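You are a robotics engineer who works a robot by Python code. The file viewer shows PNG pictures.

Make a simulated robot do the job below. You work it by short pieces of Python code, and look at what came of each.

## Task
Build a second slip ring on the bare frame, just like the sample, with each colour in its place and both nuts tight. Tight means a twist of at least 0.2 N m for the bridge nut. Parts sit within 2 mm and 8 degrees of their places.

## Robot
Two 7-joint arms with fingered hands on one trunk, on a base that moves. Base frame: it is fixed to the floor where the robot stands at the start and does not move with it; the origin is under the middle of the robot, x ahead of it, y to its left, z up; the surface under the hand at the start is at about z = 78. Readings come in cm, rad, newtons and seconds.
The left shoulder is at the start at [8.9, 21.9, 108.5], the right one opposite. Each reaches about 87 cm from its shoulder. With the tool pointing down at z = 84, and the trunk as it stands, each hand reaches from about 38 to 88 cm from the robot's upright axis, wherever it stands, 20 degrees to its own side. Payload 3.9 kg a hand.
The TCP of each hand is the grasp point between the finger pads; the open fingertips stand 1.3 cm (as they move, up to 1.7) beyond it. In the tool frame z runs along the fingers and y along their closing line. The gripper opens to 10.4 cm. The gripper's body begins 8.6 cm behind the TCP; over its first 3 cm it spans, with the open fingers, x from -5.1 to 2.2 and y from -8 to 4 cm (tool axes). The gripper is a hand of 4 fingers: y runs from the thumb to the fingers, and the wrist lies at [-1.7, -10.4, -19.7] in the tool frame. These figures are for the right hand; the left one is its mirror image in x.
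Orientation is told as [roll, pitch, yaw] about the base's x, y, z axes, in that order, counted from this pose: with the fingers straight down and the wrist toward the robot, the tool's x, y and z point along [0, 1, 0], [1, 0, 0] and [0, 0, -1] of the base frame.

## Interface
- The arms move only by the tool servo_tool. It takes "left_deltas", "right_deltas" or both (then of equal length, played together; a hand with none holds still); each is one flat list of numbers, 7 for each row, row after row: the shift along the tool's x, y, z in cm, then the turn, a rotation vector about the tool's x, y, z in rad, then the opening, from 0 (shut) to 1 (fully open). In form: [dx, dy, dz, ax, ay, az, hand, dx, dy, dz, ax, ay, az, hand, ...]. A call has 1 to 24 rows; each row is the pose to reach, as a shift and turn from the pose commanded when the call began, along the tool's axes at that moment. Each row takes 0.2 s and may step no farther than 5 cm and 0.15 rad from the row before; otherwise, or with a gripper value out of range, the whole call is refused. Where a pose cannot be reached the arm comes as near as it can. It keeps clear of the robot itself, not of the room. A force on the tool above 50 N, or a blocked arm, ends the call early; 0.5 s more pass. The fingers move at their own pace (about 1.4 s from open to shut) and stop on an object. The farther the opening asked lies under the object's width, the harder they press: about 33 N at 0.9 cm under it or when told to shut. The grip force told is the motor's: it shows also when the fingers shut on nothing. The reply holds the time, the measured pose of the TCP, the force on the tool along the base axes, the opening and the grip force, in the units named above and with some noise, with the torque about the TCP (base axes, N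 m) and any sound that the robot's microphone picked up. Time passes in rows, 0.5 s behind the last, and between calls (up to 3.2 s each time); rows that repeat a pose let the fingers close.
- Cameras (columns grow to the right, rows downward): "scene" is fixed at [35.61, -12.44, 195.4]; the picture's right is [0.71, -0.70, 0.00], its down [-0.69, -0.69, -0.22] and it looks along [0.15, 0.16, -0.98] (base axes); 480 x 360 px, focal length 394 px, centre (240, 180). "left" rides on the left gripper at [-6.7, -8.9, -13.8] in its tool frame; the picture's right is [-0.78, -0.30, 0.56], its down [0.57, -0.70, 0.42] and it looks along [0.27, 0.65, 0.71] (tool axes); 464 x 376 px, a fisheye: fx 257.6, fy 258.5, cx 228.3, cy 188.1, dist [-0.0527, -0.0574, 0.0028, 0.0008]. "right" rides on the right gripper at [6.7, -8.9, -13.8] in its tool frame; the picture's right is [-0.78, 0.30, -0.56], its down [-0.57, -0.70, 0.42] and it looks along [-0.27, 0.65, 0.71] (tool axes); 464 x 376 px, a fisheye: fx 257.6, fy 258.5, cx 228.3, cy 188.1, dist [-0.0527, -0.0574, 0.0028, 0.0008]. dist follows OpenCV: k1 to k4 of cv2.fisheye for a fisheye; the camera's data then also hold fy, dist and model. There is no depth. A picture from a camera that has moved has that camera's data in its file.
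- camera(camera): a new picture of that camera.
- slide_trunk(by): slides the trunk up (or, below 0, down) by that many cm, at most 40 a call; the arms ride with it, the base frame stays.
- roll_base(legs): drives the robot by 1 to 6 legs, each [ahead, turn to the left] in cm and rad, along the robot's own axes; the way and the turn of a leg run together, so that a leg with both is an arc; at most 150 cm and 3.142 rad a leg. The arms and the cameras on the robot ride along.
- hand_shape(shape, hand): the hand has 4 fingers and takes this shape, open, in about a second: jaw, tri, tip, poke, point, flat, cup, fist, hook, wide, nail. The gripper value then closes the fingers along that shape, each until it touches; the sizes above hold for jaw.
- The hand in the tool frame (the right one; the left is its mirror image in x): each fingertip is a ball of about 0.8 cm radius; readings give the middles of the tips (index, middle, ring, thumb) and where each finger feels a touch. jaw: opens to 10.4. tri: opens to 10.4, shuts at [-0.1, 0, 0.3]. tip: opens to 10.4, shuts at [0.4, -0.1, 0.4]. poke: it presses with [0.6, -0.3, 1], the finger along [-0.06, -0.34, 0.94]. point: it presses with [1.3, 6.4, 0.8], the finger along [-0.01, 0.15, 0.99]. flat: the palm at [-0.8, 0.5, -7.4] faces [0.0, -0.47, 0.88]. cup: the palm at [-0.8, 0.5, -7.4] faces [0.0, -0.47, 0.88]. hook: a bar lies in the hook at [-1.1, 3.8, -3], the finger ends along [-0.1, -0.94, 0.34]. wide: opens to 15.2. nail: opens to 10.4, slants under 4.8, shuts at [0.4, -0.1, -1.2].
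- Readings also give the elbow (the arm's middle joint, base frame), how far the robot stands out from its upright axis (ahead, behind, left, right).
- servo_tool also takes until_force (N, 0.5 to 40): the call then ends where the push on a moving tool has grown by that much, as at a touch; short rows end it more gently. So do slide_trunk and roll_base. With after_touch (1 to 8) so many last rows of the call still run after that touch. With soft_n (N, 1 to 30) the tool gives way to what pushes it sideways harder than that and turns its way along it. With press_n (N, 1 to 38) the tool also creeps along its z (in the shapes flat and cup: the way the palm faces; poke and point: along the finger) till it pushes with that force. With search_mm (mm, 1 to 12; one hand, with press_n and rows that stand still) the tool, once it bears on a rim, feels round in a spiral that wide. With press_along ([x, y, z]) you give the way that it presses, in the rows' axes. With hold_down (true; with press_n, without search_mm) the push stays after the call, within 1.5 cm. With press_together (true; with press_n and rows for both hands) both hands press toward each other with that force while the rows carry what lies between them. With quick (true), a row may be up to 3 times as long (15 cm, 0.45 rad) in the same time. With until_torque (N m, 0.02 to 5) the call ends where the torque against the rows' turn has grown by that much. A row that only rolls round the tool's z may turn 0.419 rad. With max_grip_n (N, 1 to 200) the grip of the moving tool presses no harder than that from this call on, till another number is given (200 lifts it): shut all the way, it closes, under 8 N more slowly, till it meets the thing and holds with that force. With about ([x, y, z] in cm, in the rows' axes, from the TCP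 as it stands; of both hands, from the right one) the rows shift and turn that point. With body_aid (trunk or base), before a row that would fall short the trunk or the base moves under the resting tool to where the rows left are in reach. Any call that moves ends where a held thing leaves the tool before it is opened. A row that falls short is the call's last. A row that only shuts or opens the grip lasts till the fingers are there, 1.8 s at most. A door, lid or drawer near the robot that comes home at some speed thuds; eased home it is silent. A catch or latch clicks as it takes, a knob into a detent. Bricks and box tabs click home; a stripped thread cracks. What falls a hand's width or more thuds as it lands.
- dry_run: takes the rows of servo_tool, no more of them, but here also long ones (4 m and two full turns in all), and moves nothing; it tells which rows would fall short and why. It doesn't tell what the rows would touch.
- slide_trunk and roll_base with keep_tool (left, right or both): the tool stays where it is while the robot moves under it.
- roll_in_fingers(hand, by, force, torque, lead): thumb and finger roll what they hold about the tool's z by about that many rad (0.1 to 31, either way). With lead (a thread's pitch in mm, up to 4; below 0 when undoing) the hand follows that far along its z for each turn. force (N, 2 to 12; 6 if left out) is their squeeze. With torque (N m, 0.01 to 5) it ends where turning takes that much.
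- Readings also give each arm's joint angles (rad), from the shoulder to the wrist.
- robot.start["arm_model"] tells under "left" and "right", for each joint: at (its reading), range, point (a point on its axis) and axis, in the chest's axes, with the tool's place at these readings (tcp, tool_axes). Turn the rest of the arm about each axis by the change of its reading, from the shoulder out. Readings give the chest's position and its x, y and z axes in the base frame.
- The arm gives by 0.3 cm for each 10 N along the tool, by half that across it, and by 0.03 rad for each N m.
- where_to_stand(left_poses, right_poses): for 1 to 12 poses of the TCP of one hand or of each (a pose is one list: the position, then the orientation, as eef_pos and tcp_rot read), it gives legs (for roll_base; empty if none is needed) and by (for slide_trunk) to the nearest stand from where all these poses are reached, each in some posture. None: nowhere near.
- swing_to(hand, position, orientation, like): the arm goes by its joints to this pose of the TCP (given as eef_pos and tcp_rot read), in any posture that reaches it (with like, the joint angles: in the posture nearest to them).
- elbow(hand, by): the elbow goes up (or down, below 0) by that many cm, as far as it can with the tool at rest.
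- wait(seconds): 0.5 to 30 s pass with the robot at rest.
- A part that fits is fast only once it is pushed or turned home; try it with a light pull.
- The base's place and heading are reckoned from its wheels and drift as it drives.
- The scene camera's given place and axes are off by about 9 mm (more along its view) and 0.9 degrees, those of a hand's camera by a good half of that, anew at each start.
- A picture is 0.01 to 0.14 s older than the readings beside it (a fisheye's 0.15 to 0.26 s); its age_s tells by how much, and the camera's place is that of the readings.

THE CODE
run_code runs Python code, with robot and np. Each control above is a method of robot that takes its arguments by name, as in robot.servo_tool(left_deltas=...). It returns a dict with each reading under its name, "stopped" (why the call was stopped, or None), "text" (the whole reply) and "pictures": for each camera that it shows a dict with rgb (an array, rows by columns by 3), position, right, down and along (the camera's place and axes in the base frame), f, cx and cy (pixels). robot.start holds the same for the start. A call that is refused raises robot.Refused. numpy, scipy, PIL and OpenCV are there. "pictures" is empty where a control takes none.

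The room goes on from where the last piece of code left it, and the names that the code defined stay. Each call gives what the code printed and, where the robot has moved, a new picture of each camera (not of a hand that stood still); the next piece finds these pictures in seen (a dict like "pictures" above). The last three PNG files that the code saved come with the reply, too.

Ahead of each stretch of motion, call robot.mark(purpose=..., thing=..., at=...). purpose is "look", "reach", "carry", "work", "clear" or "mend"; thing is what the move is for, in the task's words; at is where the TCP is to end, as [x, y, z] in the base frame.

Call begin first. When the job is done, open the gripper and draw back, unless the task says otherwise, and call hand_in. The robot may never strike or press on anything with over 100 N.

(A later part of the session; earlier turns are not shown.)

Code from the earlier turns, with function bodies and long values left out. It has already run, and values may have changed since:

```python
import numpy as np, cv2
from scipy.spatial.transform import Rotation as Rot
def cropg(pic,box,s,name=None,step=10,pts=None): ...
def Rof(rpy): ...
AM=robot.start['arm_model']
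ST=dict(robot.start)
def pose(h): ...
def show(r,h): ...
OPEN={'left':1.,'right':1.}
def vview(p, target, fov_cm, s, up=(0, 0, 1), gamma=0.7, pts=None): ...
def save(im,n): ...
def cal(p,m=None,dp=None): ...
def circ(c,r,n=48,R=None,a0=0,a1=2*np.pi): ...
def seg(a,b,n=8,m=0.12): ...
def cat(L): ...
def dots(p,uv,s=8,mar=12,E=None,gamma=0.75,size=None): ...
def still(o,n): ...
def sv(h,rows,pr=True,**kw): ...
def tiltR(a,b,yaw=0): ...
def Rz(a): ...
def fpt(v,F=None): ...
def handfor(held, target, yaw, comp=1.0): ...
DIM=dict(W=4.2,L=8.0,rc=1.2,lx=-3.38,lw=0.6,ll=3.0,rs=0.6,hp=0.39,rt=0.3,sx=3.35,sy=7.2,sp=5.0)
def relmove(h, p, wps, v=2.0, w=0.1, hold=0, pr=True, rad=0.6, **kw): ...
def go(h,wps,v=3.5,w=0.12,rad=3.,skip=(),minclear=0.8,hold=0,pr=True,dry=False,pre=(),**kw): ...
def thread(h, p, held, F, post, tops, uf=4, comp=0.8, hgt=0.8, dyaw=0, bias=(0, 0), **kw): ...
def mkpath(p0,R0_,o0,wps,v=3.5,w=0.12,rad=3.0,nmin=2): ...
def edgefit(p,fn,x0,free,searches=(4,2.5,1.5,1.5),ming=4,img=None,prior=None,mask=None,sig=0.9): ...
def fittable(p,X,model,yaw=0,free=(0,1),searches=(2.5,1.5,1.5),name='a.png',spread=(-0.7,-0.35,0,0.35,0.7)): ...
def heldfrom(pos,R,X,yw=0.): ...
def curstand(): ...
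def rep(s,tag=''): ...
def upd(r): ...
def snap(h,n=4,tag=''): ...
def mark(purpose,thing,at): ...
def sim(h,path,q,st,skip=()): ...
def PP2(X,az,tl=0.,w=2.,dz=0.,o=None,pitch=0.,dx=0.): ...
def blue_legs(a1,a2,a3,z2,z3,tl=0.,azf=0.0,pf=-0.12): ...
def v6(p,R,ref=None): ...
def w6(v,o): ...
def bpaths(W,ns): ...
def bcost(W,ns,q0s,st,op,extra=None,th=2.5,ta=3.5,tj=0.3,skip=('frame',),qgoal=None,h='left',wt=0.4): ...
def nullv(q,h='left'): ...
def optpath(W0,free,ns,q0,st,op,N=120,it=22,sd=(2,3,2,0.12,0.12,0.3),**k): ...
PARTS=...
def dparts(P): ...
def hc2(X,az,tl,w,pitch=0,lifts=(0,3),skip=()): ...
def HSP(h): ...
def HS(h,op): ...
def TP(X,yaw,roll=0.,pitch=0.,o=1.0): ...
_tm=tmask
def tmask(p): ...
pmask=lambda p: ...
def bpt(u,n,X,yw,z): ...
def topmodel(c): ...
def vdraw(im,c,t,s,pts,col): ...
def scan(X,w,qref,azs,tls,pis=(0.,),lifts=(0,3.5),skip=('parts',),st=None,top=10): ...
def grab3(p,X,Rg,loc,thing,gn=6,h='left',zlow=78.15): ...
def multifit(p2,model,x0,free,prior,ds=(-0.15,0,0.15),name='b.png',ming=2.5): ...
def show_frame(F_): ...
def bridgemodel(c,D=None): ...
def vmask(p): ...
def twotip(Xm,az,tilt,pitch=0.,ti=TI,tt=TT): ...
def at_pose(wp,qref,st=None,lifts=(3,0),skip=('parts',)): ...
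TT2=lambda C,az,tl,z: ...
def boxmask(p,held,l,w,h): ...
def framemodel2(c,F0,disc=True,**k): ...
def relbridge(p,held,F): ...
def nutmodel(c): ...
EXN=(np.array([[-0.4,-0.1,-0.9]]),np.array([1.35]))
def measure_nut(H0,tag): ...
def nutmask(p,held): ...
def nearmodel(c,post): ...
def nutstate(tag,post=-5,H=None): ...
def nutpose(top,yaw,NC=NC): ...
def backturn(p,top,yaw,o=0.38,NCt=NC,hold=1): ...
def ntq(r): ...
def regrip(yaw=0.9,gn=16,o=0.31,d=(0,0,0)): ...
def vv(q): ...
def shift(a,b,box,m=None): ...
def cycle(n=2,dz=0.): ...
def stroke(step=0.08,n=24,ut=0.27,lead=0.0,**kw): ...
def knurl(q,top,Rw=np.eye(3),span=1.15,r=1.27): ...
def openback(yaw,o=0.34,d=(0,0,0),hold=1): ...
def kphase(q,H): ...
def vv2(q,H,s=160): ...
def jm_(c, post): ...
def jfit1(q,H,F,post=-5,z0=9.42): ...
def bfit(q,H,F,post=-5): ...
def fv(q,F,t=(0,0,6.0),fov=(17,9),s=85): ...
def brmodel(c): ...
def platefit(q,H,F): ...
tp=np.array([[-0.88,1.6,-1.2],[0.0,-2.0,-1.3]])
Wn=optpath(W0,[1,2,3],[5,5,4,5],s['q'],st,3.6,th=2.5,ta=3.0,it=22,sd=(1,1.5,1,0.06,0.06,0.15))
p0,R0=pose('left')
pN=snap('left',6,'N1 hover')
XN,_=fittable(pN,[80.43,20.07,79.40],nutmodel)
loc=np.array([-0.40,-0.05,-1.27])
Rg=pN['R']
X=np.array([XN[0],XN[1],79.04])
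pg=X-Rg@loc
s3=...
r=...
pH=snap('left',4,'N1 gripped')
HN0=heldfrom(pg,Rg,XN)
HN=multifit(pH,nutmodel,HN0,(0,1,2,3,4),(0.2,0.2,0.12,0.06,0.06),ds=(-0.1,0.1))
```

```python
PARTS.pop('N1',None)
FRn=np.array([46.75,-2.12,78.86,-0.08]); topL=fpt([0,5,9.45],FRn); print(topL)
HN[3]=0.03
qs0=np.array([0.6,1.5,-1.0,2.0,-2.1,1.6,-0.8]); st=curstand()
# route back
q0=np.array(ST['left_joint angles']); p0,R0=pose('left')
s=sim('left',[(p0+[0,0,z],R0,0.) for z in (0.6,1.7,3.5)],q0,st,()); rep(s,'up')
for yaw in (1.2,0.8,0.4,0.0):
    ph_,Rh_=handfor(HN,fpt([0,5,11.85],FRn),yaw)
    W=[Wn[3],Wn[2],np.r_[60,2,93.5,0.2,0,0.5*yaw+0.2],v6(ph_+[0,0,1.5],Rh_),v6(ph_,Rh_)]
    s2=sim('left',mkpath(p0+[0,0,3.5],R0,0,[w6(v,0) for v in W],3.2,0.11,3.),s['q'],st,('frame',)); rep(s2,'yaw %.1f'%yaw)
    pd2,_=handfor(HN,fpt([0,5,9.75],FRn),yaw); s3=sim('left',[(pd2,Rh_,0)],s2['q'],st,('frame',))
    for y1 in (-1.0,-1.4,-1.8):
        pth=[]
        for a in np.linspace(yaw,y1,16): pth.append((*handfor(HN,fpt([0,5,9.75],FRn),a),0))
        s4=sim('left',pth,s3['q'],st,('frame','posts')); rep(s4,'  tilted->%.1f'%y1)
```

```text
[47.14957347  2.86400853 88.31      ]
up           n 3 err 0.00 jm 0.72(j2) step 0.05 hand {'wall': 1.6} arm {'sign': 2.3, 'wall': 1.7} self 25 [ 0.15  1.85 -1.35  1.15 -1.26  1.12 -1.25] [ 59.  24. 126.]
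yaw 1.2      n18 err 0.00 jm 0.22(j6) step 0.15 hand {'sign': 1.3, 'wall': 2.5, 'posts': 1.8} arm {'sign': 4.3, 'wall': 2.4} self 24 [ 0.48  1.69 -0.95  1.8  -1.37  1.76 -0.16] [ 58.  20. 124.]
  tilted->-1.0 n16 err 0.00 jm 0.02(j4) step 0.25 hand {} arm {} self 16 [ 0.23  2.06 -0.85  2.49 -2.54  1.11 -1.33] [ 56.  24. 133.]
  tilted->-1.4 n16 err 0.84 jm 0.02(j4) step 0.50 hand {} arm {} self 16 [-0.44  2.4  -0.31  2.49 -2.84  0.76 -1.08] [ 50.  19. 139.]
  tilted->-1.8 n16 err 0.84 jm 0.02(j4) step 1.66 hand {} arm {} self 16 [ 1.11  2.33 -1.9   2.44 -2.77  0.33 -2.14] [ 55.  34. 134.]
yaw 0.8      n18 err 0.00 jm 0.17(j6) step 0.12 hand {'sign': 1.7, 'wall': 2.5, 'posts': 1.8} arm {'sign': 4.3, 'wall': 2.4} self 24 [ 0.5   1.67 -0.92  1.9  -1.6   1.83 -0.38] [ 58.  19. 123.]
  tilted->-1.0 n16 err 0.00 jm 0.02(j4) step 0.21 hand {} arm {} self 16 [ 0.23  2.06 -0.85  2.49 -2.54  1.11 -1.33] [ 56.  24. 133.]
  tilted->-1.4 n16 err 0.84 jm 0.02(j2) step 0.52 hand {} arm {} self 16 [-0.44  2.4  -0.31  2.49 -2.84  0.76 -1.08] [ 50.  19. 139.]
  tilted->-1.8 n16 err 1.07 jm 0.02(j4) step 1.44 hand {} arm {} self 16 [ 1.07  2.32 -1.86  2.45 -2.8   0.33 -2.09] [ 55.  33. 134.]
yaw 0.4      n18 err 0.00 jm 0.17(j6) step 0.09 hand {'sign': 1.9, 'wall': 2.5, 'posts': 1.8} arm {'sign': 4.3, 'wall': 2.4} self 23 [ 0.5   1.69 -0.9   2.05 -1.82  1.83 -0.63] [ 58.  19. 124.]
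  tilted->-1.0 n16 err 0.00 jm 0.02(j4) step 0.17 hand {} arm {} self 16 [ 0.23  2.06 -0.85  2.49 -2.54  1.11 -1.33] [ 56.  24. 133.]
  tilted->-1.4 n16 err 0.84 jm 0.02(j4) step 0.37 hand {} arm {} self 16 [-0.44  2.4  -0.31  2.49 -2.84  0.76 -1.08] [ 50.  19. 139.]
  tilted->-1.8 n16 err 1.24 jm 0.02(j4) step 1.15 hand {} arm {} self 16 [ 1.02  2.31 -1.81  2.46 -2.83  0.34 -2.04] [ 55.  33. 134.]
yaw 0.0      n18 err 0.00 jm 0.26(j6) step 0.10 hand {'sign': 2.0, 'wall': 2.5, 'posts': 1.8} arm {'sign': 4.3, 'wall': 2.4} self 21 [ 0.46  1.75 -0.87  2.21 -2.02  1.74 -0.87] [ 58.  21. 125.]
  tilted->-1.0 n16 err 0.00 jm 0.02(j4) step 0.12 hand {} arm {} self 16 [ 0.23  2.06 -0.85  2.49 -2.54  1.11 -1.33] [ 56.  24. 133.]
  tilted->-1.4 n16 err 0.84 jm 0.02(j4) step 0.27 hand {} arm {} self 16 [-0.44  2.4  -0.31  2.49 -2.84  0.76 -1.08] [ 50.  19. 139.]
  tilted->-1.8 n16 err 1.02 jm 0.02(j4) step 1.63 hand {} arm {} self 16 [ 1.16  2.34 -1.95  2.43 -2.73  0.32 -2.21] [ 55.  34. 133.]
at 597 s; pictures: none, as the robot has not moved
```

```python
q1=np.array([0.5,1.69,-0.9,2.05,-1.82,1.83,-0.63])
for y in (-2.0,-1.7,-1.4,-1.0,-0.5,0,0.5,1.0,1.4,1.8):
    pth=[(*nutpose(topL,a),0.3) for a in np.linspace(0.5,y,16)]
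    s4=sim('left',pth,q1,st,('frame','posts')); Q=s4['Q']; rg=np.array(AM['left']['range']); J=np.minimum(Q[-1]-rg[:,0],rg[:,1]-Q[-1])
    print(y,'err %.2f'%s4['err'],'jm %.2f j%d'%(J.min(),J.argmin()+1),Q[-1].round(2),'step %.2f'%np.abs(np.diff(Q,axis=0)).max(),{k:round(float(v),1) for k,v in {**s4['hand'],**{'a_'+k:v for k,v in s4['arm'].items()}}.items() if v<7})
YL=0.55
ph_,Rh_=handfor(HN,fpt([0,5,11.85],FRn),YL)
W0=np.array([v6(p0+[0,0,3.5],R0),Wn[3],Wn[2],np.r_[60,1,93.5,0.2,0,0.5],v6(ph_+[0.8,0,1.3],Rh_)])
Wb=optpath(W0,[1,2,3],[5,4,4,5],s['q'],st,2.4,extra=EXN,th=2.5,ta=3.0,it=24,tj=0.22,skip=())
s2=sim('left',mkpath(p0+[0,0,1.7],R0,0,[w6(v,0) for v in Wb]+[(ph_,Rh_,0)],3.0,0.1,3.),s['Q'][1],st,()); rep(s2,'back')
```

```text
-2.0 err 0.01 jm 0.02 j5 [ 0.34  2.26 -1.18  2.26 -2.84 -0.13 -1.83] step 0.46 {}
-1.7 err 0.00 jm 0.02 j5 [ 0.56  2.27 -1.38  2.37 -2.84  0.12 -1.65] step 0.34 {}
-1.4 err 0.01 jm 0.02 j5 [ 0.56  2.26 -1.36  2.46 -2.84  0.4  -1.39] step 0.41 {}
-1.0 err 0.00 jm 0.02 j4 [ 0.08  2.22 -0.82  2.49 -2.68  0.75 -1.02] step 0.12 {}
-0.5 err 0.00 jm 0.06 j4 [ 0.35  2.02 -0.97  2.45 -2.41  1.17 -0.9 ] step 0.05 {}
0 err 0.00 jm 0.19 j4 [ 0.41  1.83 -0.94  2.32 -2.17  1.51 -0.63] step 0.02 {}
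0.5 err 0.00 jm 0.32 j6 [ 0.44  1.7  -0.91  2.14 -1.94  1.69 -0.33] step 0.00 {}
1.0 err 0.00 jm 0.26 j6 [ 0.43  1.63 -0.89  1.95 -1.69  1.74 -0.02] step 0.02 {}
1.4 err 0.00 jm 0.30 j6 [ 0.39  1.63 -0.87  1.83 -1.48  1.71  0.21] step 0.04 {}
1.8 err 0.00 jm 0.40 j6 [ 0.33  1.66 -0.85  1.75 -1.27  1.61  0.42] step 0.05 {}
cost 7.0
[[80.02 20.35 81.49  0.24 -0.01  0.97]
 [75.33  5.58 90.49  0.19 -0.05  0.75]
 [70.91  1.77 92.96  0.18 -0.03  0.67]
 [64.13  0.66 92.87  0.23 -0.02  0.61]
 [47.74  3.51 90.51  0.25 -0.03  0.55]]
back         n20 err 0.00 jm 0.18(j6) step 0.08 hand {'sign': 2.4, 'frame': 1.3, 'wall': 1.8, 'posts': 1.8} arm {'sign': 3.7, 'wall': 1.8} self 24 [ 0.56  1.68 -0.97  1.99 -1.73  1.82 -0.53] [ 58.  19. 124.]
at 597 s; pictures: none, as the robot has not moved
```

```python
YL=0.7
ph_,Rh_=handfor(HN,fpt([0,5,11.85],FRn),YL)
Wb[1,5]=0.8; Wb[2,5]=0.75; Wb[3,5]=0.7; Wb[4]=v6(ph_+[0.8,0,1.3],Rh_)
mark('carry','nut',ph_-[0,0,2.1])
r=go('left',[w6(v,0) for v in Wb]+[(ph_,Rh_,0)],v=3.0,w=0.1,rad=3.,minclear=0.8,pre=(0.6,1.7),hold=2)
pO=snap('left',6,'N1 over post')
HO=multifit(pO,nutmodel,HN,(0,1,2,3,4),(0.2,0.2,0.12,0.08,0.08),ds=(-0.1,0.1))
im=cropg(pO,(170,170,370,340),6,step=0); save((255*(im/255.)**0.65).astype(np.uint8),'a.png')
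```

```text
plan         n24 err 0.00 jm 0.19(j6) step 0.09 hand {'sign': 2.3, 'frame': 1.3, 'wall': 1.6, 'posts': 1.8} arm {'sign': 2.3, 'wall': 1.7} self 24 [ 0.57  1.68 -0.99  1.94 -1.64  1.82 -0.44] [ 58.  19. 124.]
stop: None | pos [46.9, 3.434, 89.1] rot [0.246, -0.027, 0.6915] F [-1.2, -0.2, 0.2] T [-0.02, 0.0, 0.02] open 1.91 grip 6.2
   > left_mean force: [-0.33, -0.03, -0.33]
   > left_touch: [[-0.61, 1.11, -1.1], -, -, [0.05, -1.32, -1.31]]
   > right_mean force: [0.16, 0.23, 0.48]
   > left joints allow a turn about the tool's z of: [1.92, -4.189]
held [-0.159 -0.078 -1.547  0.109 -0.265 -2.537] rms 0.40 inl 0.91
at 602 s; pictures: scene, left, b.png, a.png
```

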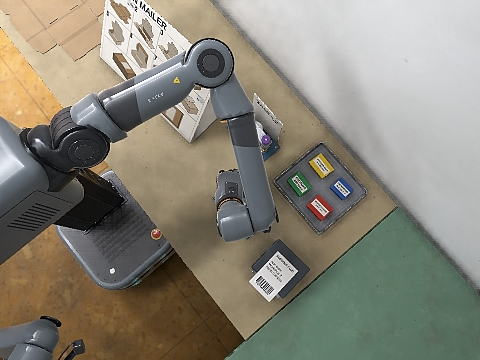

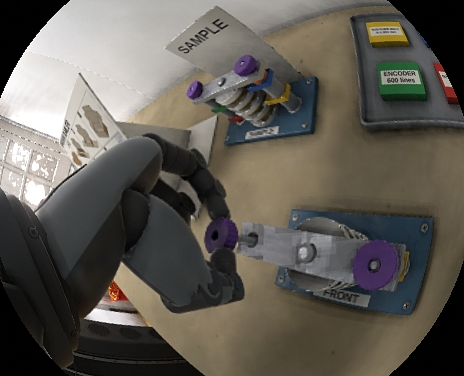

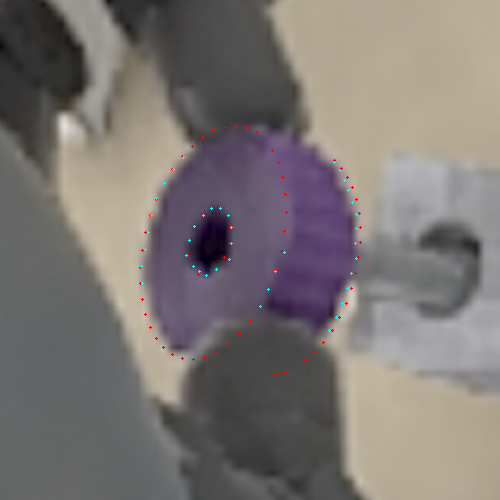

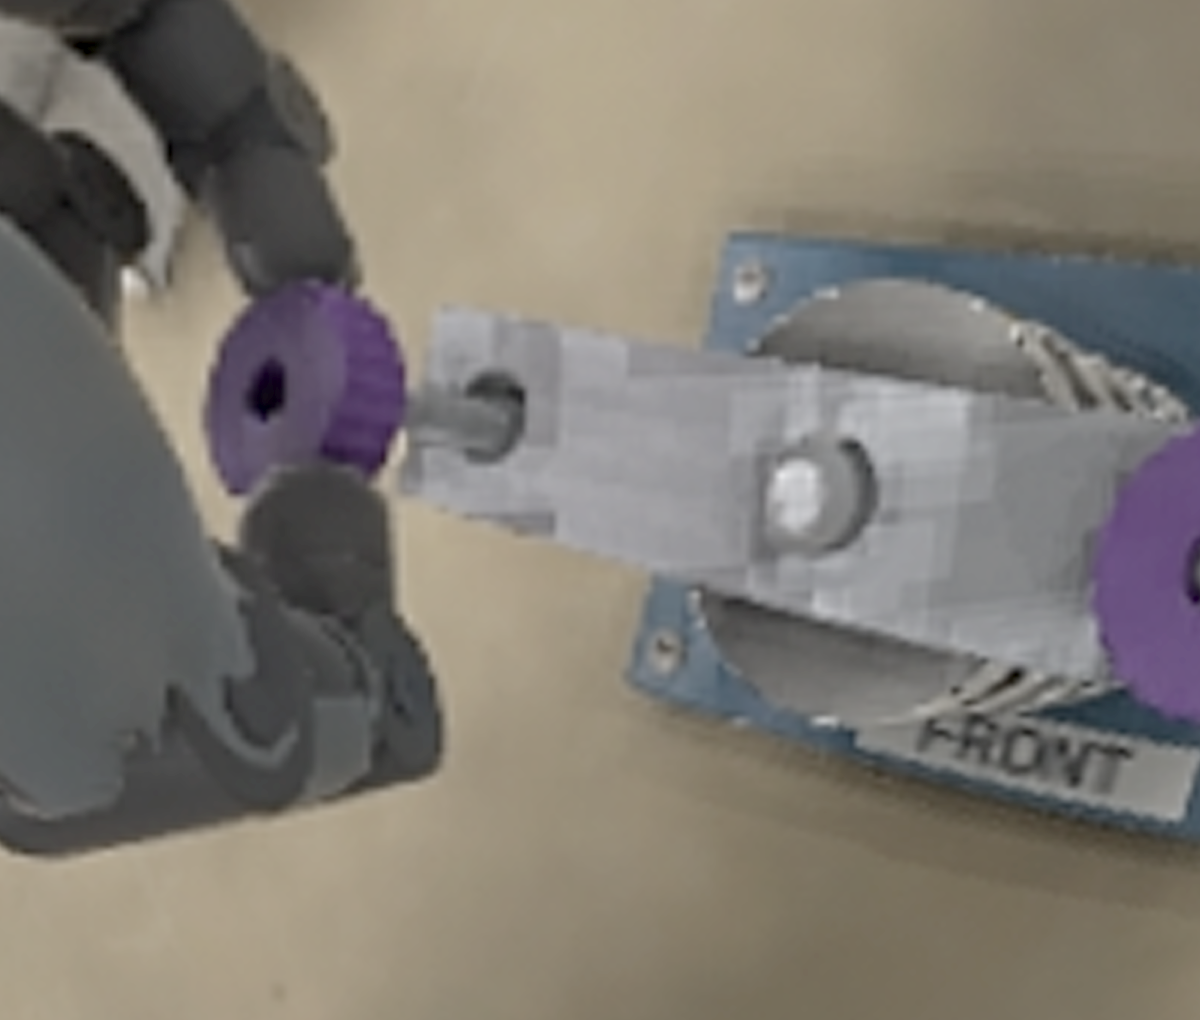

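```python
pO=snap('left',16,'N1 over post b')
HO=multifit(pO,nutmodel,HO,(0,1,2,3,4),(0.2,0.2,0.12,0.1,0.1),ds=(-0.06,0.06))
def leftmodel(c):
    def fn(x):
        piv=np.array([0,5,9.]); Rf=Rot.from_rotvec([x[4],x[5],0]).as_matrix()@Rz(x[3]); t=fpt(piv,x[:4])-Rf@piv
        L=[circ([sx*DIM['sx'],sy*DIM['sy'],0.05],0.42,14) for sx in(-1,1) for sy in(-1,1)]
        a_,b_,l=DIM['lx']-DIM['lw'],DIM['lx']+DIM['lw'],DIM['ll']
        L+=[seg([a_,-l,.01],[a_,l,.01],12),seg([a_,-l,.01],[b_,-l,.01],4,.25),seg([4.2,-8,0],[4.2,8,0],24,0.04),seg([-4.2,8,0],[-2.2,8,0],4),seg([2.4,8,0],[4.2,8,0],4)]
        Rb=Rz(x[8]); Xb,Tb=cat([seg([s*1.28,-3.4,8.03],[s*1.28,6.4,8.03],30,0.03) for s in(-1,1)]+[seg([-1.28,6.4,8.03],[-0.5,6.4,8.03],3),seg([0.5,6.4,8.03],[1.28,6.4,8.03],3),circ([0,5,8.03],0.61,12,None,-np.pi+0.1,-0.1),circ([0,0,8.03],0.68,12,None,-np.pi+0.3,-0.3)])
        L+=[(Xb@Rb.T+[x[6],x[7],0],Tb@Rb.T)]
        L+=[circ([0,-5,x[9]],x[10],40),circ([0,-5,x[9]],0.36,14)]+[seg([s*0.3,5,8.3],[s*0.3,5,9.25],6) for s in(-1,1)]
        X,T=cat(L); return X@Rf.T+t,T@Rf.T
    return fn
c=cal(pO); m=nutmask(pO,HO); best=None
for dx in (-0.15,0,0.15):
  for dy in (-0.15,0,0.15):
    x0=np.r_[FRn+np.r_[0.5*(pO['pos']-pO['read']),0]+[dx,dy,0,0],0,0,0.03,-0.05,-0.01,9.4,1.27]
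    x,j=edgefit(c,leftmodel(c),x0,range(11),searches=(3,2,1.5,1.2),mask=m,prior=(0.3,0.3,0.12,0.005,0.005,0.005,0.06,0.06,0.02,0.06,0.02),ming=2.5)
    if best is None or j['ok'].sum()>best[0]: best=(j['ok'].sum(),x,j)
    print(x.round(3),j['ok'].sum(),round(j['rms'],2))
_,xL,j=best; print('sd',j['sd'].round(3)); save(dots(c,j['uv'],size=1300,mar=8,E=j['E'],gamma=0.7)[330:1000],'a.png')
FL=xL[:4]; top=pO['pos']+pO['R']@HO[:3]; print('nut top',((top-FL[:3])@Rz(FL[3])).round(2),'axis',((pO['R']@tiltR(HO[3],HO[4]))[:,2]@Rz(FL[3])).round(3))
```

```text
held [-0.113 -0.021 -1.464  0.111 -0.264 -2.537] rms 0.34 inl 0.91
[46.719 -2.156 78.821 -0.084  0.002 -0.001 -0.048 -0.014 -0.037  9.397  1.274] 187 0.47
[46.722 -2.157 78.837 -0.084  0.002 -0.    -0.045  0.003 -0.039  9.393  1.273] 188 0.45
[46.714 -2.132 78.823 -0.085  0.001 -0.001 -0.051  0.001 -0.041  9.393  1.274] 182 0.45
[46.74  -2.158 78.823 -0.084  0.002  0.001  0.067  0.03  -0.014  9.39   1.275] 213 0.39
[46.745 -2.152 78.817 -0.084  0.002  0.001  0.064  0.028 -0.014  9.388  1.273] 212 0.38
[46.745 -2.15  78.815 -0.084  0.002  0.001  0.063  0.028 -0.014  9.385  1.272] 214 0.39
[46.742 -2.159 78.823 -0.084  0.002  0.001  0.066  0.031 -0.014  9.391  1.276] 214 0.4
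[46.747 -2.152 78.817 -0.084  0.002  0.002  0.062  0.028 -0.014  9.386  1.272] 215 0.39
[46.75  -2.148 78.809 -0.085  0.002  0.002  0.06   0.028 -0.013  9.384  1.273] 216 0.39
sd [0.014 0.021 0.042 0.002 0.002 0.002 0.016 0.028 0.004 0.055 0.011]
nut top [-0.12  5.16 11.55] axis [0.048 0.069 0.996]
at 602 s; pictures: b.png, a.png
```

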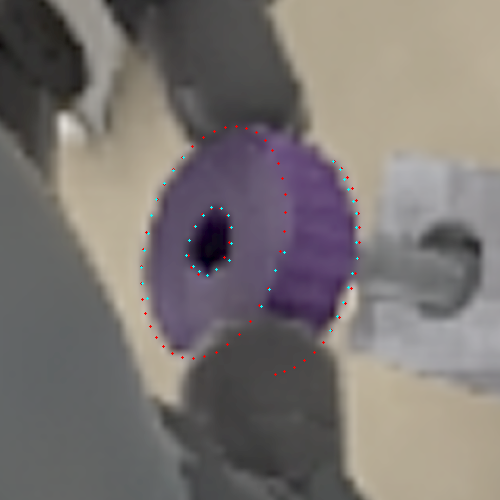

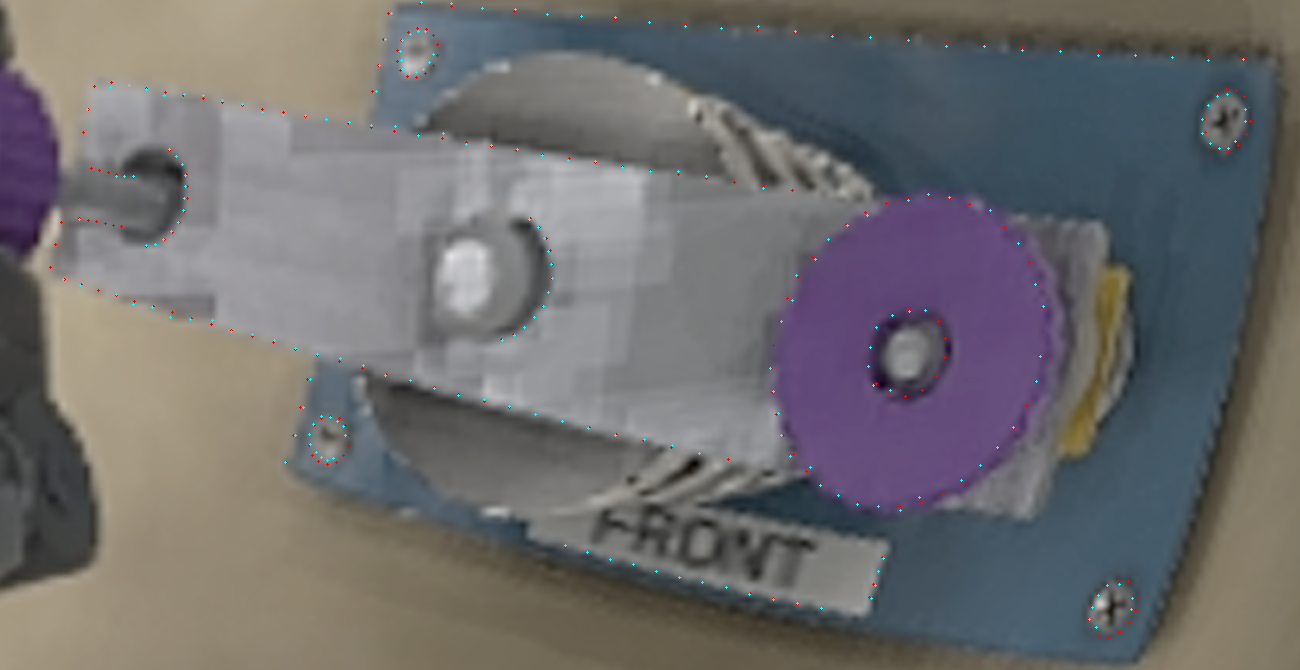

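```python
HO2=HO.copy(); HO2[:3]=[-0.125,-0.035,-1.485]
r=thread('left',pO,HO2,FL,5,[11.5,11.3,11.1,10.9,10.72,10.52,10.3,10.1,9.9,9.75,9.6],uf=2.5,comp=0.85,hgt=1.4)
def leftstate(tag,H,n=8):
    q=snap('left',n,tag); H2=multifit(q,nutmodel,H,(0,1,2,3,4),(0.2,0.2,0.08,0.08,0.08),ds=(-0.06,0.06)); c=cal(q); m=nutmask(q,H2); best=None
    for dx,dy in ((0,0),(0.15,0),(-0.15,0),(0,0.15),(0,-0.15)):
        x0=np.r_[FRn+np.r_[0.5*(q['pos']-q['read']),0]+[dx,dy,-0.03,-0.002],0,0,0.05,0.01,-0.012,9.39,1.273]
        x,j=edgefit(c,leftmodel(c),x0,range(11),searches=(3,2,1.5,1.2),mask=m,prior=(0.3,0.3,0.12,0.004,0.004,0.004,0.05,0.05,0.01,0.03,0.01),ming=2.5)
        if best is None or j['ok'].sum()>best[0]: best=(j['ok'].sum(),x,j)
    n_,x,j=best; F=x[:4]; top=q['pos']+q['R']@H2[:3]
    print('frame',x.round(3),n_,'| nut top',((top-F[:3])@Rz(F[3])).round(2),'axis',((q['R']@tiltR(H2[3],H2[4]))[:,2]@Rz(F[3])).round(3))
    im=cropg(q,(180,190,300,300),7,step=0); save((255*(im/255.)**0.65).astype(np.uint8),'a.png'); return q,H2,F
pP,HP,FP=leftstate('N1 on post',HO2)
```

```text
stop: stopped in row 6 (left hand): the force on the tool changed by as much as was asked; the commanded pose now lies on the row's line, as far along as the tool got | pos [47.05, 3.427, 88.65] rot [0.262, -0.098, 0.6925] F [0.0, -0.1, 1.0] T [-0.01, -0.02, 0.04] open 1.96 grip 5.5
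   > left_touch: [[-0.6, 1.14, -0.88], -, -, [-0.17, -1.42, -1.34]]
   > left joints allow a turn about the tool's z of: [1.92, -4.538]
   > stopped in row 6 (left hand): the force on the tool changed by as much as was asked; the commanded pose now lies on the row's line, as far along as the tool got
   tips [[-0.89, 1.6, -1.16], [1.1, -0.28, -5.67], [2.96, -0.31, -6.4], [-0.1, -1.99, -1.31]]
held [-0.1   -0.033 -1.458  0.077 -0.254 -2.537] rms 0.26 inl 1.00
frame [46.724 -2.151 78.946 -0.081  0.001  0.001  0.055  0.041 -0.014  9.389  1.274] 211 | nut top [ 0.06  5.09 11.  ] axis [-0.01  -0.023  1.   ]
at 603 s; pictures: scene, left, b.png, a.png
```

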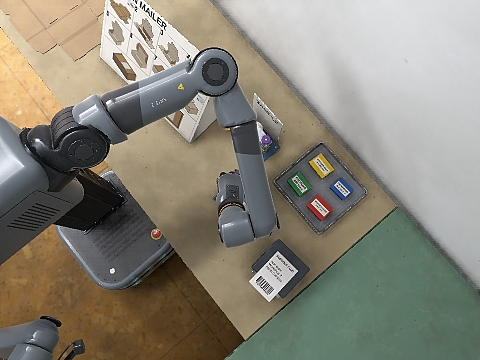

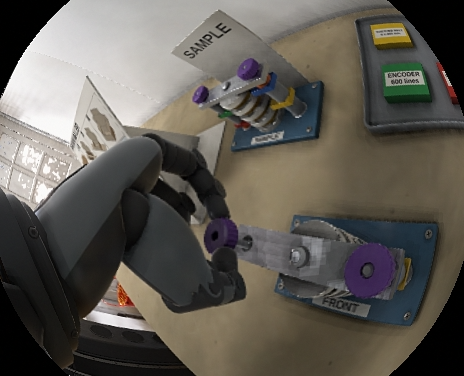

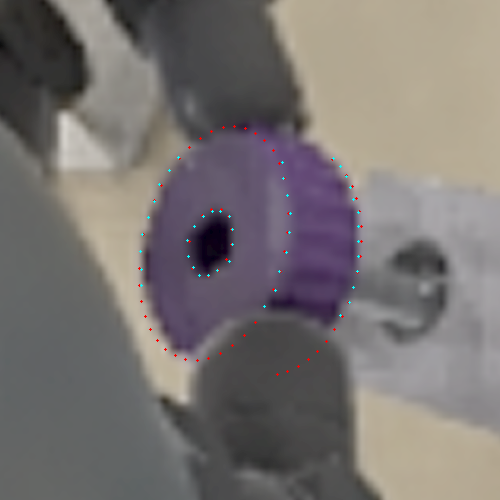

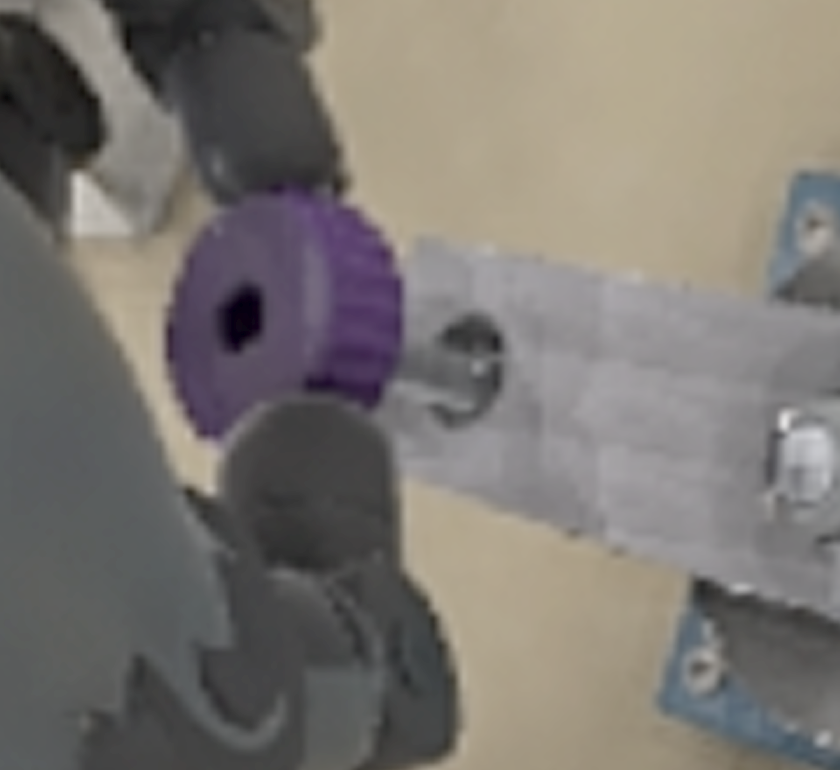

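```python
r=thread('left',pP,HP,FP,5,[11.06,11.0,10.9,10.8,10.7,10.58,10.42,10.24,10.05,9.88,9.74,9.6],uf=2.8,comp=0.4,hgt=1.4)
pQ,HQ,FQ=leftstate('N1 on post 2',HP)
```

```text
stop: stopped in row 12 (left hand): the force on the tool changed by as much as was asked; the commanded pose now lies on the row's line, as far along as the tool got | pos [46.941, 3.355, 87.34] rot [0.257, -0.094, 0.6935] F [1.4, -0.2, -1.3] T [-0.02, 0.05, 0.04] open 1.95 grip 6.4
   > left_touch: [[-0.61, 1.13, -0.94], -, -, [-0.13, -1.32, -1.22]]
   > left joints allow a turn about the tool's z of: [1.92, -4.538]
   > stopped in row 12 (left hand): the force on the tool changed by as much as was asked; the commanded pose now lies on the row's line, as far along as the tool got
   tips [[-0.9, 1.59, -1.2], [1.1, -0.28, -5.67], [2.96, -0.31, -6.4], [-0.1, -1.99, -1.31]]
held [-0.107  0.01  -1.439  0.116 -0.262 -2.537] rms 0.39 inl 0.93
frame [46.809 -2.222 78.804 -0.082  0.     0.001  0.052  0.033 -0.013  9.386  1.268] 179 | nut top [0.   5.01 9.87] axis [0.013 0.017 1.   ]
at 606 s; pictures: scene, left, b.png, a.png
```

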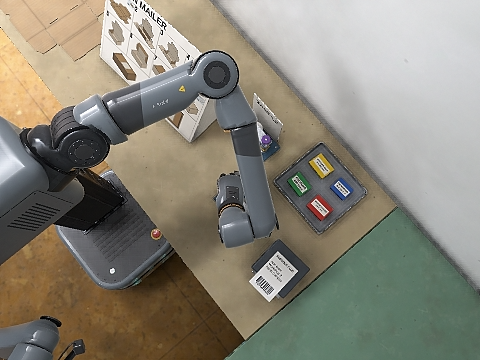

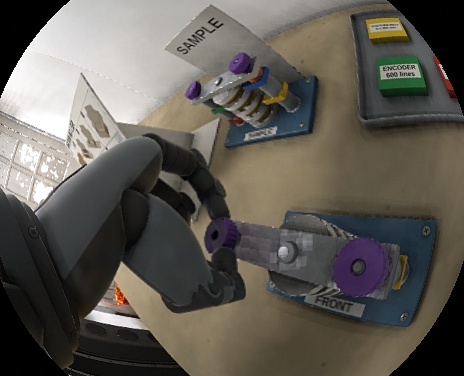

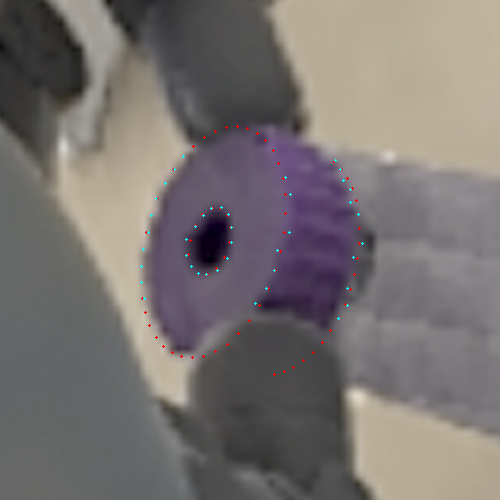

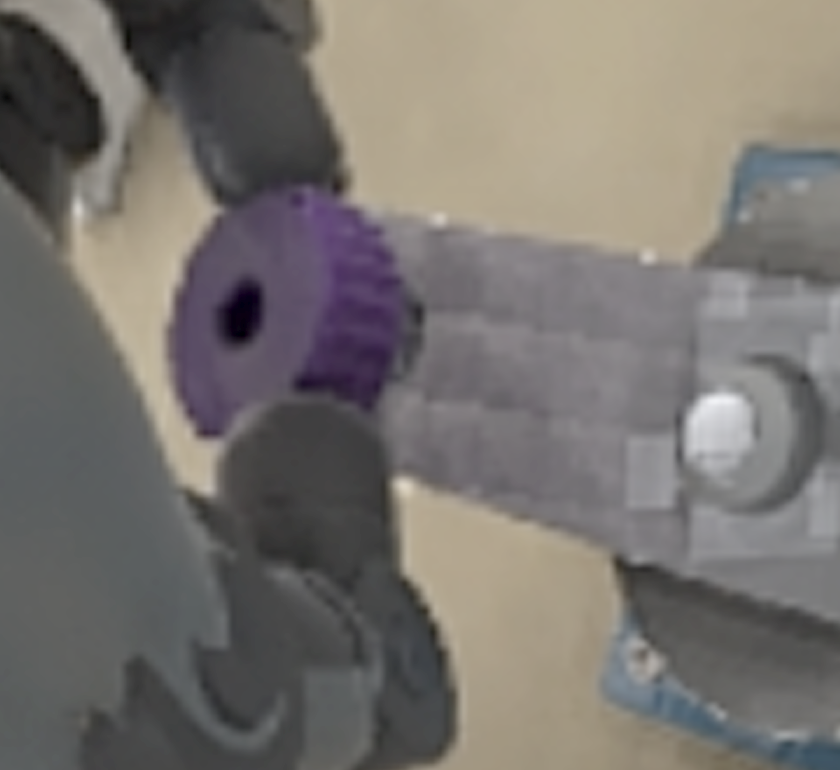

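```python
p0,R0=pose('left'); axv=R0.T@[0,0,-1.]   # world down in the tool
ab=HQ[:3]+np.array([-0.08,-0.13,0])+axv*0.3
n=10; wt=np.ones(n); wt[0]=.6; wt[-2:]=[.8,.4]; u=np.cumsum(wt)/wt.sum()*1.1
cw=p0+R0@ab; pth=[]
for a in u: R=Rz(-a)@R0; pth.append((cw-R@ab,R,0))
s4=sim('left',pth,ST['left_joint angles'],curstand(),('frame',)); rep(s4,'stroke')
for y in (1.8,2.1,2.4,2.7):
    s5=sim('left',[(topL+[0,0,0.0],Rof([0,0,a]),0.36) for a in np.linspace(-0.4,y,20)],s4['q'],curstand(),('frame','posts')); rep(s5,'to %.1f'%y)
assert s4['err']<0.05 and s4['jm']>0.03
mark('work','nut',pth[-1][0])
rows=[]
for a in u: rows+=[0,0,0,*(axv*a),0]
r=sv('left',rows,about=[float(a) for a in ab],press_n=2,press_along=[float(a) for a in axv])
pR=snap('left',4,'N1 first turn'); HR=multifit(pR,nutmodel,HQ,(0,1,2,3,4),(0.2,0.2,0.08,0.08,0.08),ds=(-0.06,0.06))
```

```text
stroke       n10 err 0.00 jm 0.14(j6) step 0.07 hand {'posts': 0.7} arm {} self 17 [ 0.6   1.77 -1.13  2.34 -2.32  1.64 -1.03] [ 58.  20. 126.]
to 1.8       n20 err 0.00 jm 0.06(j4) step 0.38 hand {} arm {} self 16 [ 0.53  1.74 -1.08  1.77 -1.2   1.57  0.4 ] [ 58.  20. 125.]
to 2.1       n20 err 0.00 jm 0.06(j4) step 0.38 hand {} arm {} self 16 [ 0.48  1.79 -1.09  1.75 -1.03  1.46  0.53] [ 58.  21. 126.]
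to 2.4       n20 err 0.00 jm 0.06(j4) step 0.38 hand {} arm {} self 16 [ 0.42  1.86 -1.12  1.76 -0.85  1.32  0.65] [ 58.  22. 128.]
to 2.7       n20 err 0.00 jm 0.06(j4) step 0.38 hand {} arm {} self 16 [ 0.36  1.94 -1.16  1.8  -0.65  1.16  0.74] [ 58.  24. 130.]
stop: None | pos [47.575, 3.136, 87.4] rot [0.256, -0.091, -0.4075] F [-0.2, 0.1, 0.8] T [-0.01, 0.05, 0.02] open 1.94 grip 5.7
   > left_touch: [[-0.49, 1.05, -0.87], -, -, [-0.09, -1.36, -1.32]]
   > left joints allow a turn about the tool's z of: [1.222, -5.236]
   tips [[-0.92, 1.49, -1.18], [1.1, -0.28, -5.67], [2.96, -0.31, -6.4], [-0.1, -1.99, -1.31]]
held [ 0.029  0.07  -1.437  0.113 -0.283 -2.537] rms 0.43 inl 0.97
at 609 s; pictures: scene, left, b.png
```

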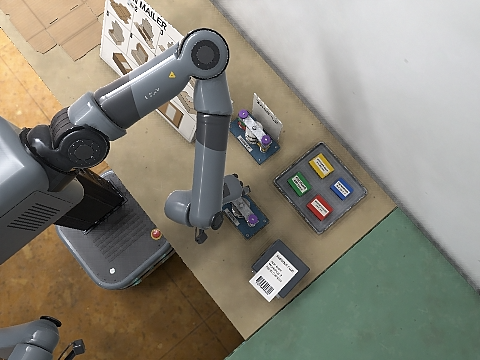

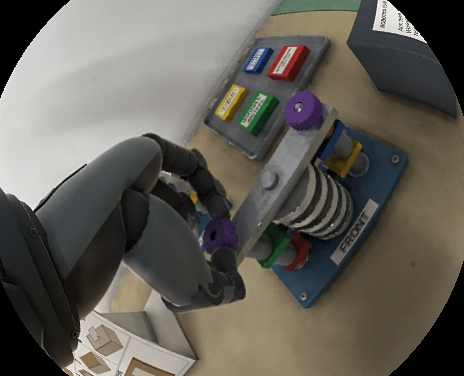

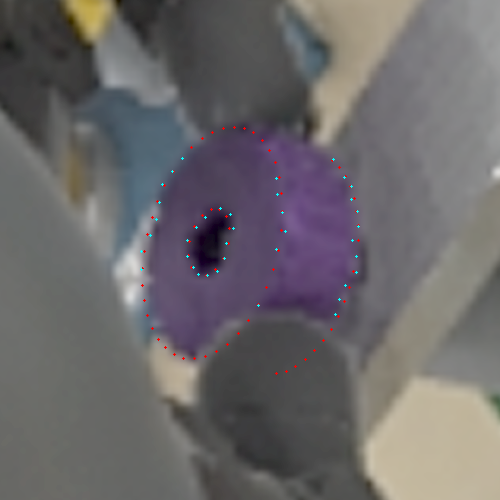

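```python
postL=fpt([0,5,9.82],FRn)
pu=np.array([postL[0],postL[1],90.7]); mark('reach','nut',pu-[0,0,2.0])
r=sv('left',[0,0,0,0,0,0,0.36],pr=False)
p0,R0=pose('left')
r=go('left',[(np.r_[0.5*(p0[:2]+pu[:2]),90.2],Rof([0.18,-0.05,0.0]),0.45),(pu,Rof([0,0,1.2]),0.7),(pu,Rof([0,0,2.55]),1.0)],v=2.0,w=0.14,rad=0.6,skip=('frame',),minclear=0.3,pre=(0.7,1.6))
r=upd(robot.hand_shape(shape='tri',hand='left')); OPEN['left']=1.0; show(r,'left'); print(r['left_fingertips'])
pT=snap('left',6,'tri open')
```

```text
plan         n26 err 0.00 jm 0.15(j4) step 0.10 hand {'posts': 1.6} arm {} self 17 [ 0.41  1.96 -1.13  1.81 -0.72  1.27  0.7 ] [ 57.  24. 130.]
stop: None | pos [47.148, 2.949, 90.57] rot [0.006, -0.002, 2.5485] F [0.1, 0.1, -0.4] T [0.01, 0.0, 0.0] open 10.36 grip 0.1
   > left joints allow a turn about the tool's z of: [3.142, -2.094]
stop: None | pos [47.188, 2.959, 90.56] rot [0.006, -0.002, 2.5485] F [0.8, -0.9, -0.6] T [0.0, 0.03, 0.0] open 9.93 grip 0.0
[[-1.17, 5.86, 0.23], [1.07, 5.31, 0.55], [3.0, -0.65, -5.49], [0.05, -5.91, 0.04]]
at 618 s; pictures: scene, left
```

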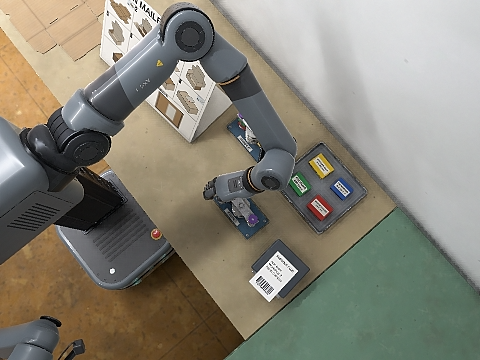

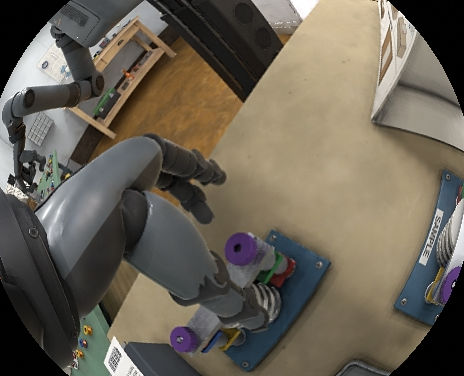

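```python
def fullmodel(c):
    def fn(x):
        piv=np.array([0,0,9.]); Rf=Rot.from_rotvec([x[4],x[5],0]).as_matrix()@Rz(x[3]); t=fpt(piv,x[:4])-Rf@piv; v=(c['position']-t)@Rf
        L=[circ([sx*DIM['sx'],sy*DIM['sy'],0.05],0.42,14) for sx in(-1,1) for sy in(-1,1)]
        a_,b_,l=DIM['lx']-DIM['lw'],DIM['lx']+DIM['lw'],DIM['ll']
        L+=[seg([a_,-l,.01],[a_,l,.01],10),seg([a_,-l,.01],[b_,-l,.01],4,.25),seg([a_,l,.01],[b_,l,.01],4,.25)]
        for s in (-1,1):
            if v[0]*s<4.2: L.append(seg([s*4.2,-8,0],[s*4.2,8,0],20,0.04))
            if v[1]*s<8: L.append(seg([-4.2,s*8,0],[4.2,s*8,0],12,0.06))
        Rb=Rz(x[8]); Xb,Tb=cat([seg([s*1.28,-6.4,8.03],[s*1.28,6.4,8.03],30,0.03) for s in(-1,1)]+[seg([-1.28,s*6.4,8.03],[1.28,s*6.4,8.03],6) for s in (-1,1)])
        L+=[(Xb@Rb.T+[x[6],x[7],0],Tb@Rb.T)]
        for y,z in ((-5,x[9]),(5,x[10])):
            a=np.arctan2(v[1]-y,v[0]); L+=[circ([0,y,z],1.27,22,None,a+1.5,a+2*np.pi-1.5),circ([0,y,z-1],1.27,16,None,a-1.35,a+1.35),circ([0,y,z],0.36,8,None,a+1.8,a+2*np.pi-1.8)]
        X,T=cat(L); return X@Rf.T+t,T@Rf.T
    return fn
def fullfit(q,zl,zr=9.39,name='a.png',sz=0.15,szr=0.04):
    c=cal(q); best=None; m=_tm(q)
    for dx,dy in ((0,0),(0.17,0),(-0.17,0),(0,0.17),(0,-0.17)):
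        x0=np.r_[FRn+np.r_[0.5*(q['pos']-q['read']),0]+[dx,dy,-0.02,-0.002],0,0,0.05,0.02,-0.012,zr,zl]
        x,j=edgefit(c,fullmodel(c),x0,range(11),searches=(3,2,1.5,1.2),mask=m,prior=(0.3,0.3,0.1,0.004,0.004,0.004,0.05,0.05,0.015,szr,sz),ming=2.5)
        if best is None or j['ok'].sum()>best[0]: best=(j['ok'].sum(),x,j)
    n_,x,j=best; tl=q['R'].T@(fpt([0,5,x[10]],x[:4])-q['pos']); tr=q['R'].T@(fpt([0,-5,x[9]],x[:4])-q['pos'])
    print('fit',x.round(3),n_,'rms %.2f'%j['rms'],'| left nut in tool',tl.round(2),'right',tr.round(2))
    if name:
        uv=j['uv']; k=(uv[:,0]>0)&(uv[:,0]<464)&(uv[:,1]>0)&(uv[:,1]<376); save(dots(c,uv[k],size=900,mar=6,E=j['E'],gamma=0.7),name)
    return x,tl,tr
xT,tl,tr=fullfit(pT,9.8)
d=tl-np.array([0.1,0.2,0.9]); print(d)
assert np.linalg.norm(d[:2])<0.6
r=sv('left',[*(d*0.3),0,0,0,0.8, *(d*0.6),0,0,0,0.6, *(d*0.85),0,0,0,0.45]+[*d,0,0,0,0.4]*3)
pU=snap('left',6,'tri hover'); xU,tl,tr=fullfit(pU,xT[10],name='b.png')
```

```text
fit [46.615 -2.24  78.859 -0.083 -0.001  0.001  0.07   0.044 -0.018  9.39   9.775] 115 rms 0.36 | left nut in tool [0.19 0.13 1.96] right [ 8.91 -4.75  2.43]
[ 0.08633014 -0.07012663  1.05783571]
stop: None | pos [47.211, 2.77, 89.61] rot [0.006, -0.002, 2.5485] F [-0.5, 0.3, 0.1] T [-0.04, -0.02, 0.02] open 4.14 grip 0.0
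   > left_mean force: [0.07, -0.05, 0.11]
   > right_mean force: [0.07, 0.24, -0.1]
   > left joints allow a turn about the tool's z of: [3.142, -2.094]
   tips [[-0.84, 2.8, 0.44], [1.08, 2.79, 0.35], [3.02, -0.77, -5.41], [0.01, -3.03, 0.29]]
fit [46.542 -2.088 78.9   -0.083 -0.001  0.001  0.081  0.052 -0.01   9.395  9.757] 160 rms 0.42 | left nut in tool [0.07 0.17 0.92] right [ 8.79 -4.73  1.37]
at 619 s; pictures: scene, left, a.png, b.png
```

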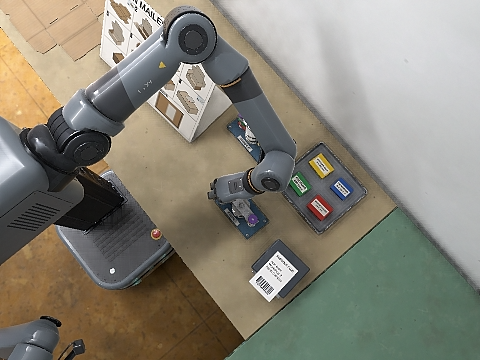

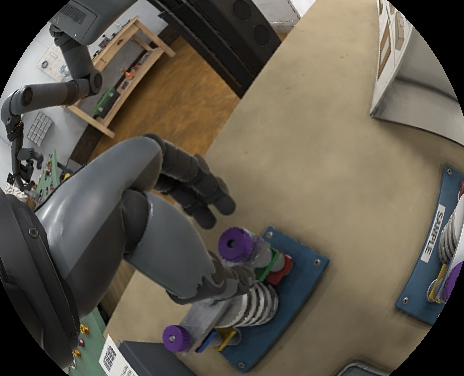

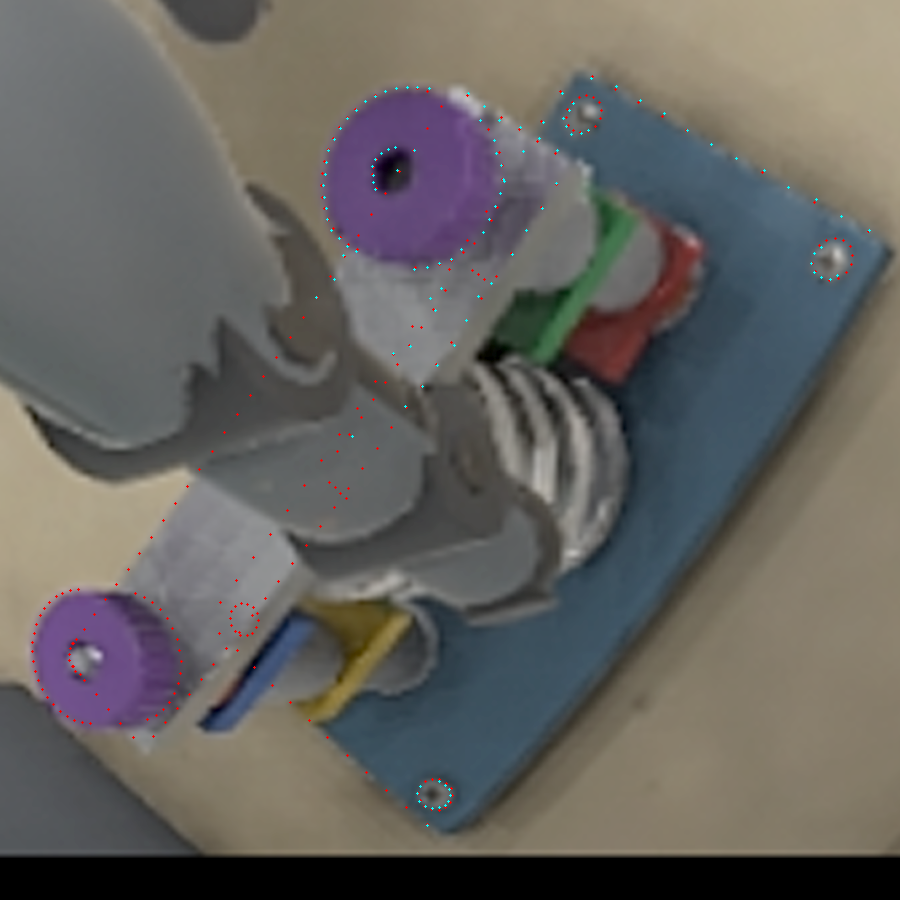

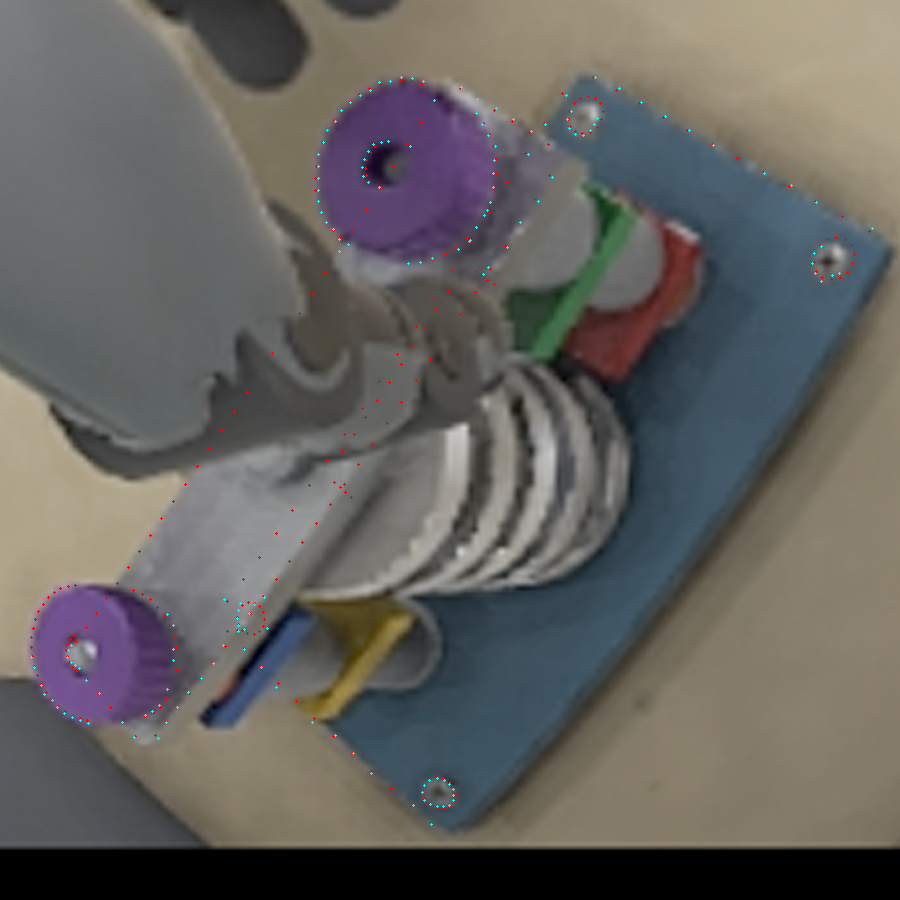

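```python
d=tl-np.array([0.16,0.14,-0.17]); print(d)
mark('work','nut',pose('left')[0]+pose('left')[1]@d)
r=sv('left',[*(d*0.5),0,0,0,0.38,*(d*0.9),0,0,0,0.35,*d,0,0,0,0.33]+[*d,0,0,0,0]*2,max_grip_n=10)
AB=[0.1,0.0,0.3]
def rollrows(ang,o,dz=0.,wmax=0.33,d=(0,0,0)):
    n=max(3,int(np.ceil(abs(ang)/wmax+1.3))); wt=np.ones(n); wt[0]=.6; wt[-2:]=[.75,.35]; u=np.cumsum(wt)/wt.sum(); rows=[]
    for a in u: rows+=[d[0]*a,d[1]*a,dz*a,0,0,ang*a,o]
    return rows
try: print(robot.dry_run(left_deltas=rollrows(2.85,0,0.035))['text'])
except Exception as e: print(e)
```

```text
[-0.08568163  0.02991855  1.08846828]
stop: None | pos [47.272, 2.721, 88.59] rot [0.006, -0.002, 2.5485] F [0.3, -0.5, -0.5] T [0.01, 0.01, 0.01] open 1.84 grip 8.7
   > left_mean force: [-0.5, -0.11, -0.05]
   > left_touch: [[-0.53, 1.24, 0.44], [0.74, 1.15, 0.46], -, [0.09, -1.17, 0.26]]
   > right_mean force: [0.11, 0.01, -0.06]
   > left joints allow a turn about the tool's z of: [3.491, -1.92]
   tips [[-0.8, 1.7, 0.4], [1.09, 1.65, 0.34], [2.96, -0.71, -6.1], [0.02, -1.88, 0.35]]
every row is in reach
left fingertips at the last pose, as now bent (base frame): [[48.2, -0.3, 88.1], [48.8, 1.5, 88.1], [47.2, 4.1, 94.6], [45.2, 1.6, 88.2]]
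at 622 s; pictures: scene, left
```

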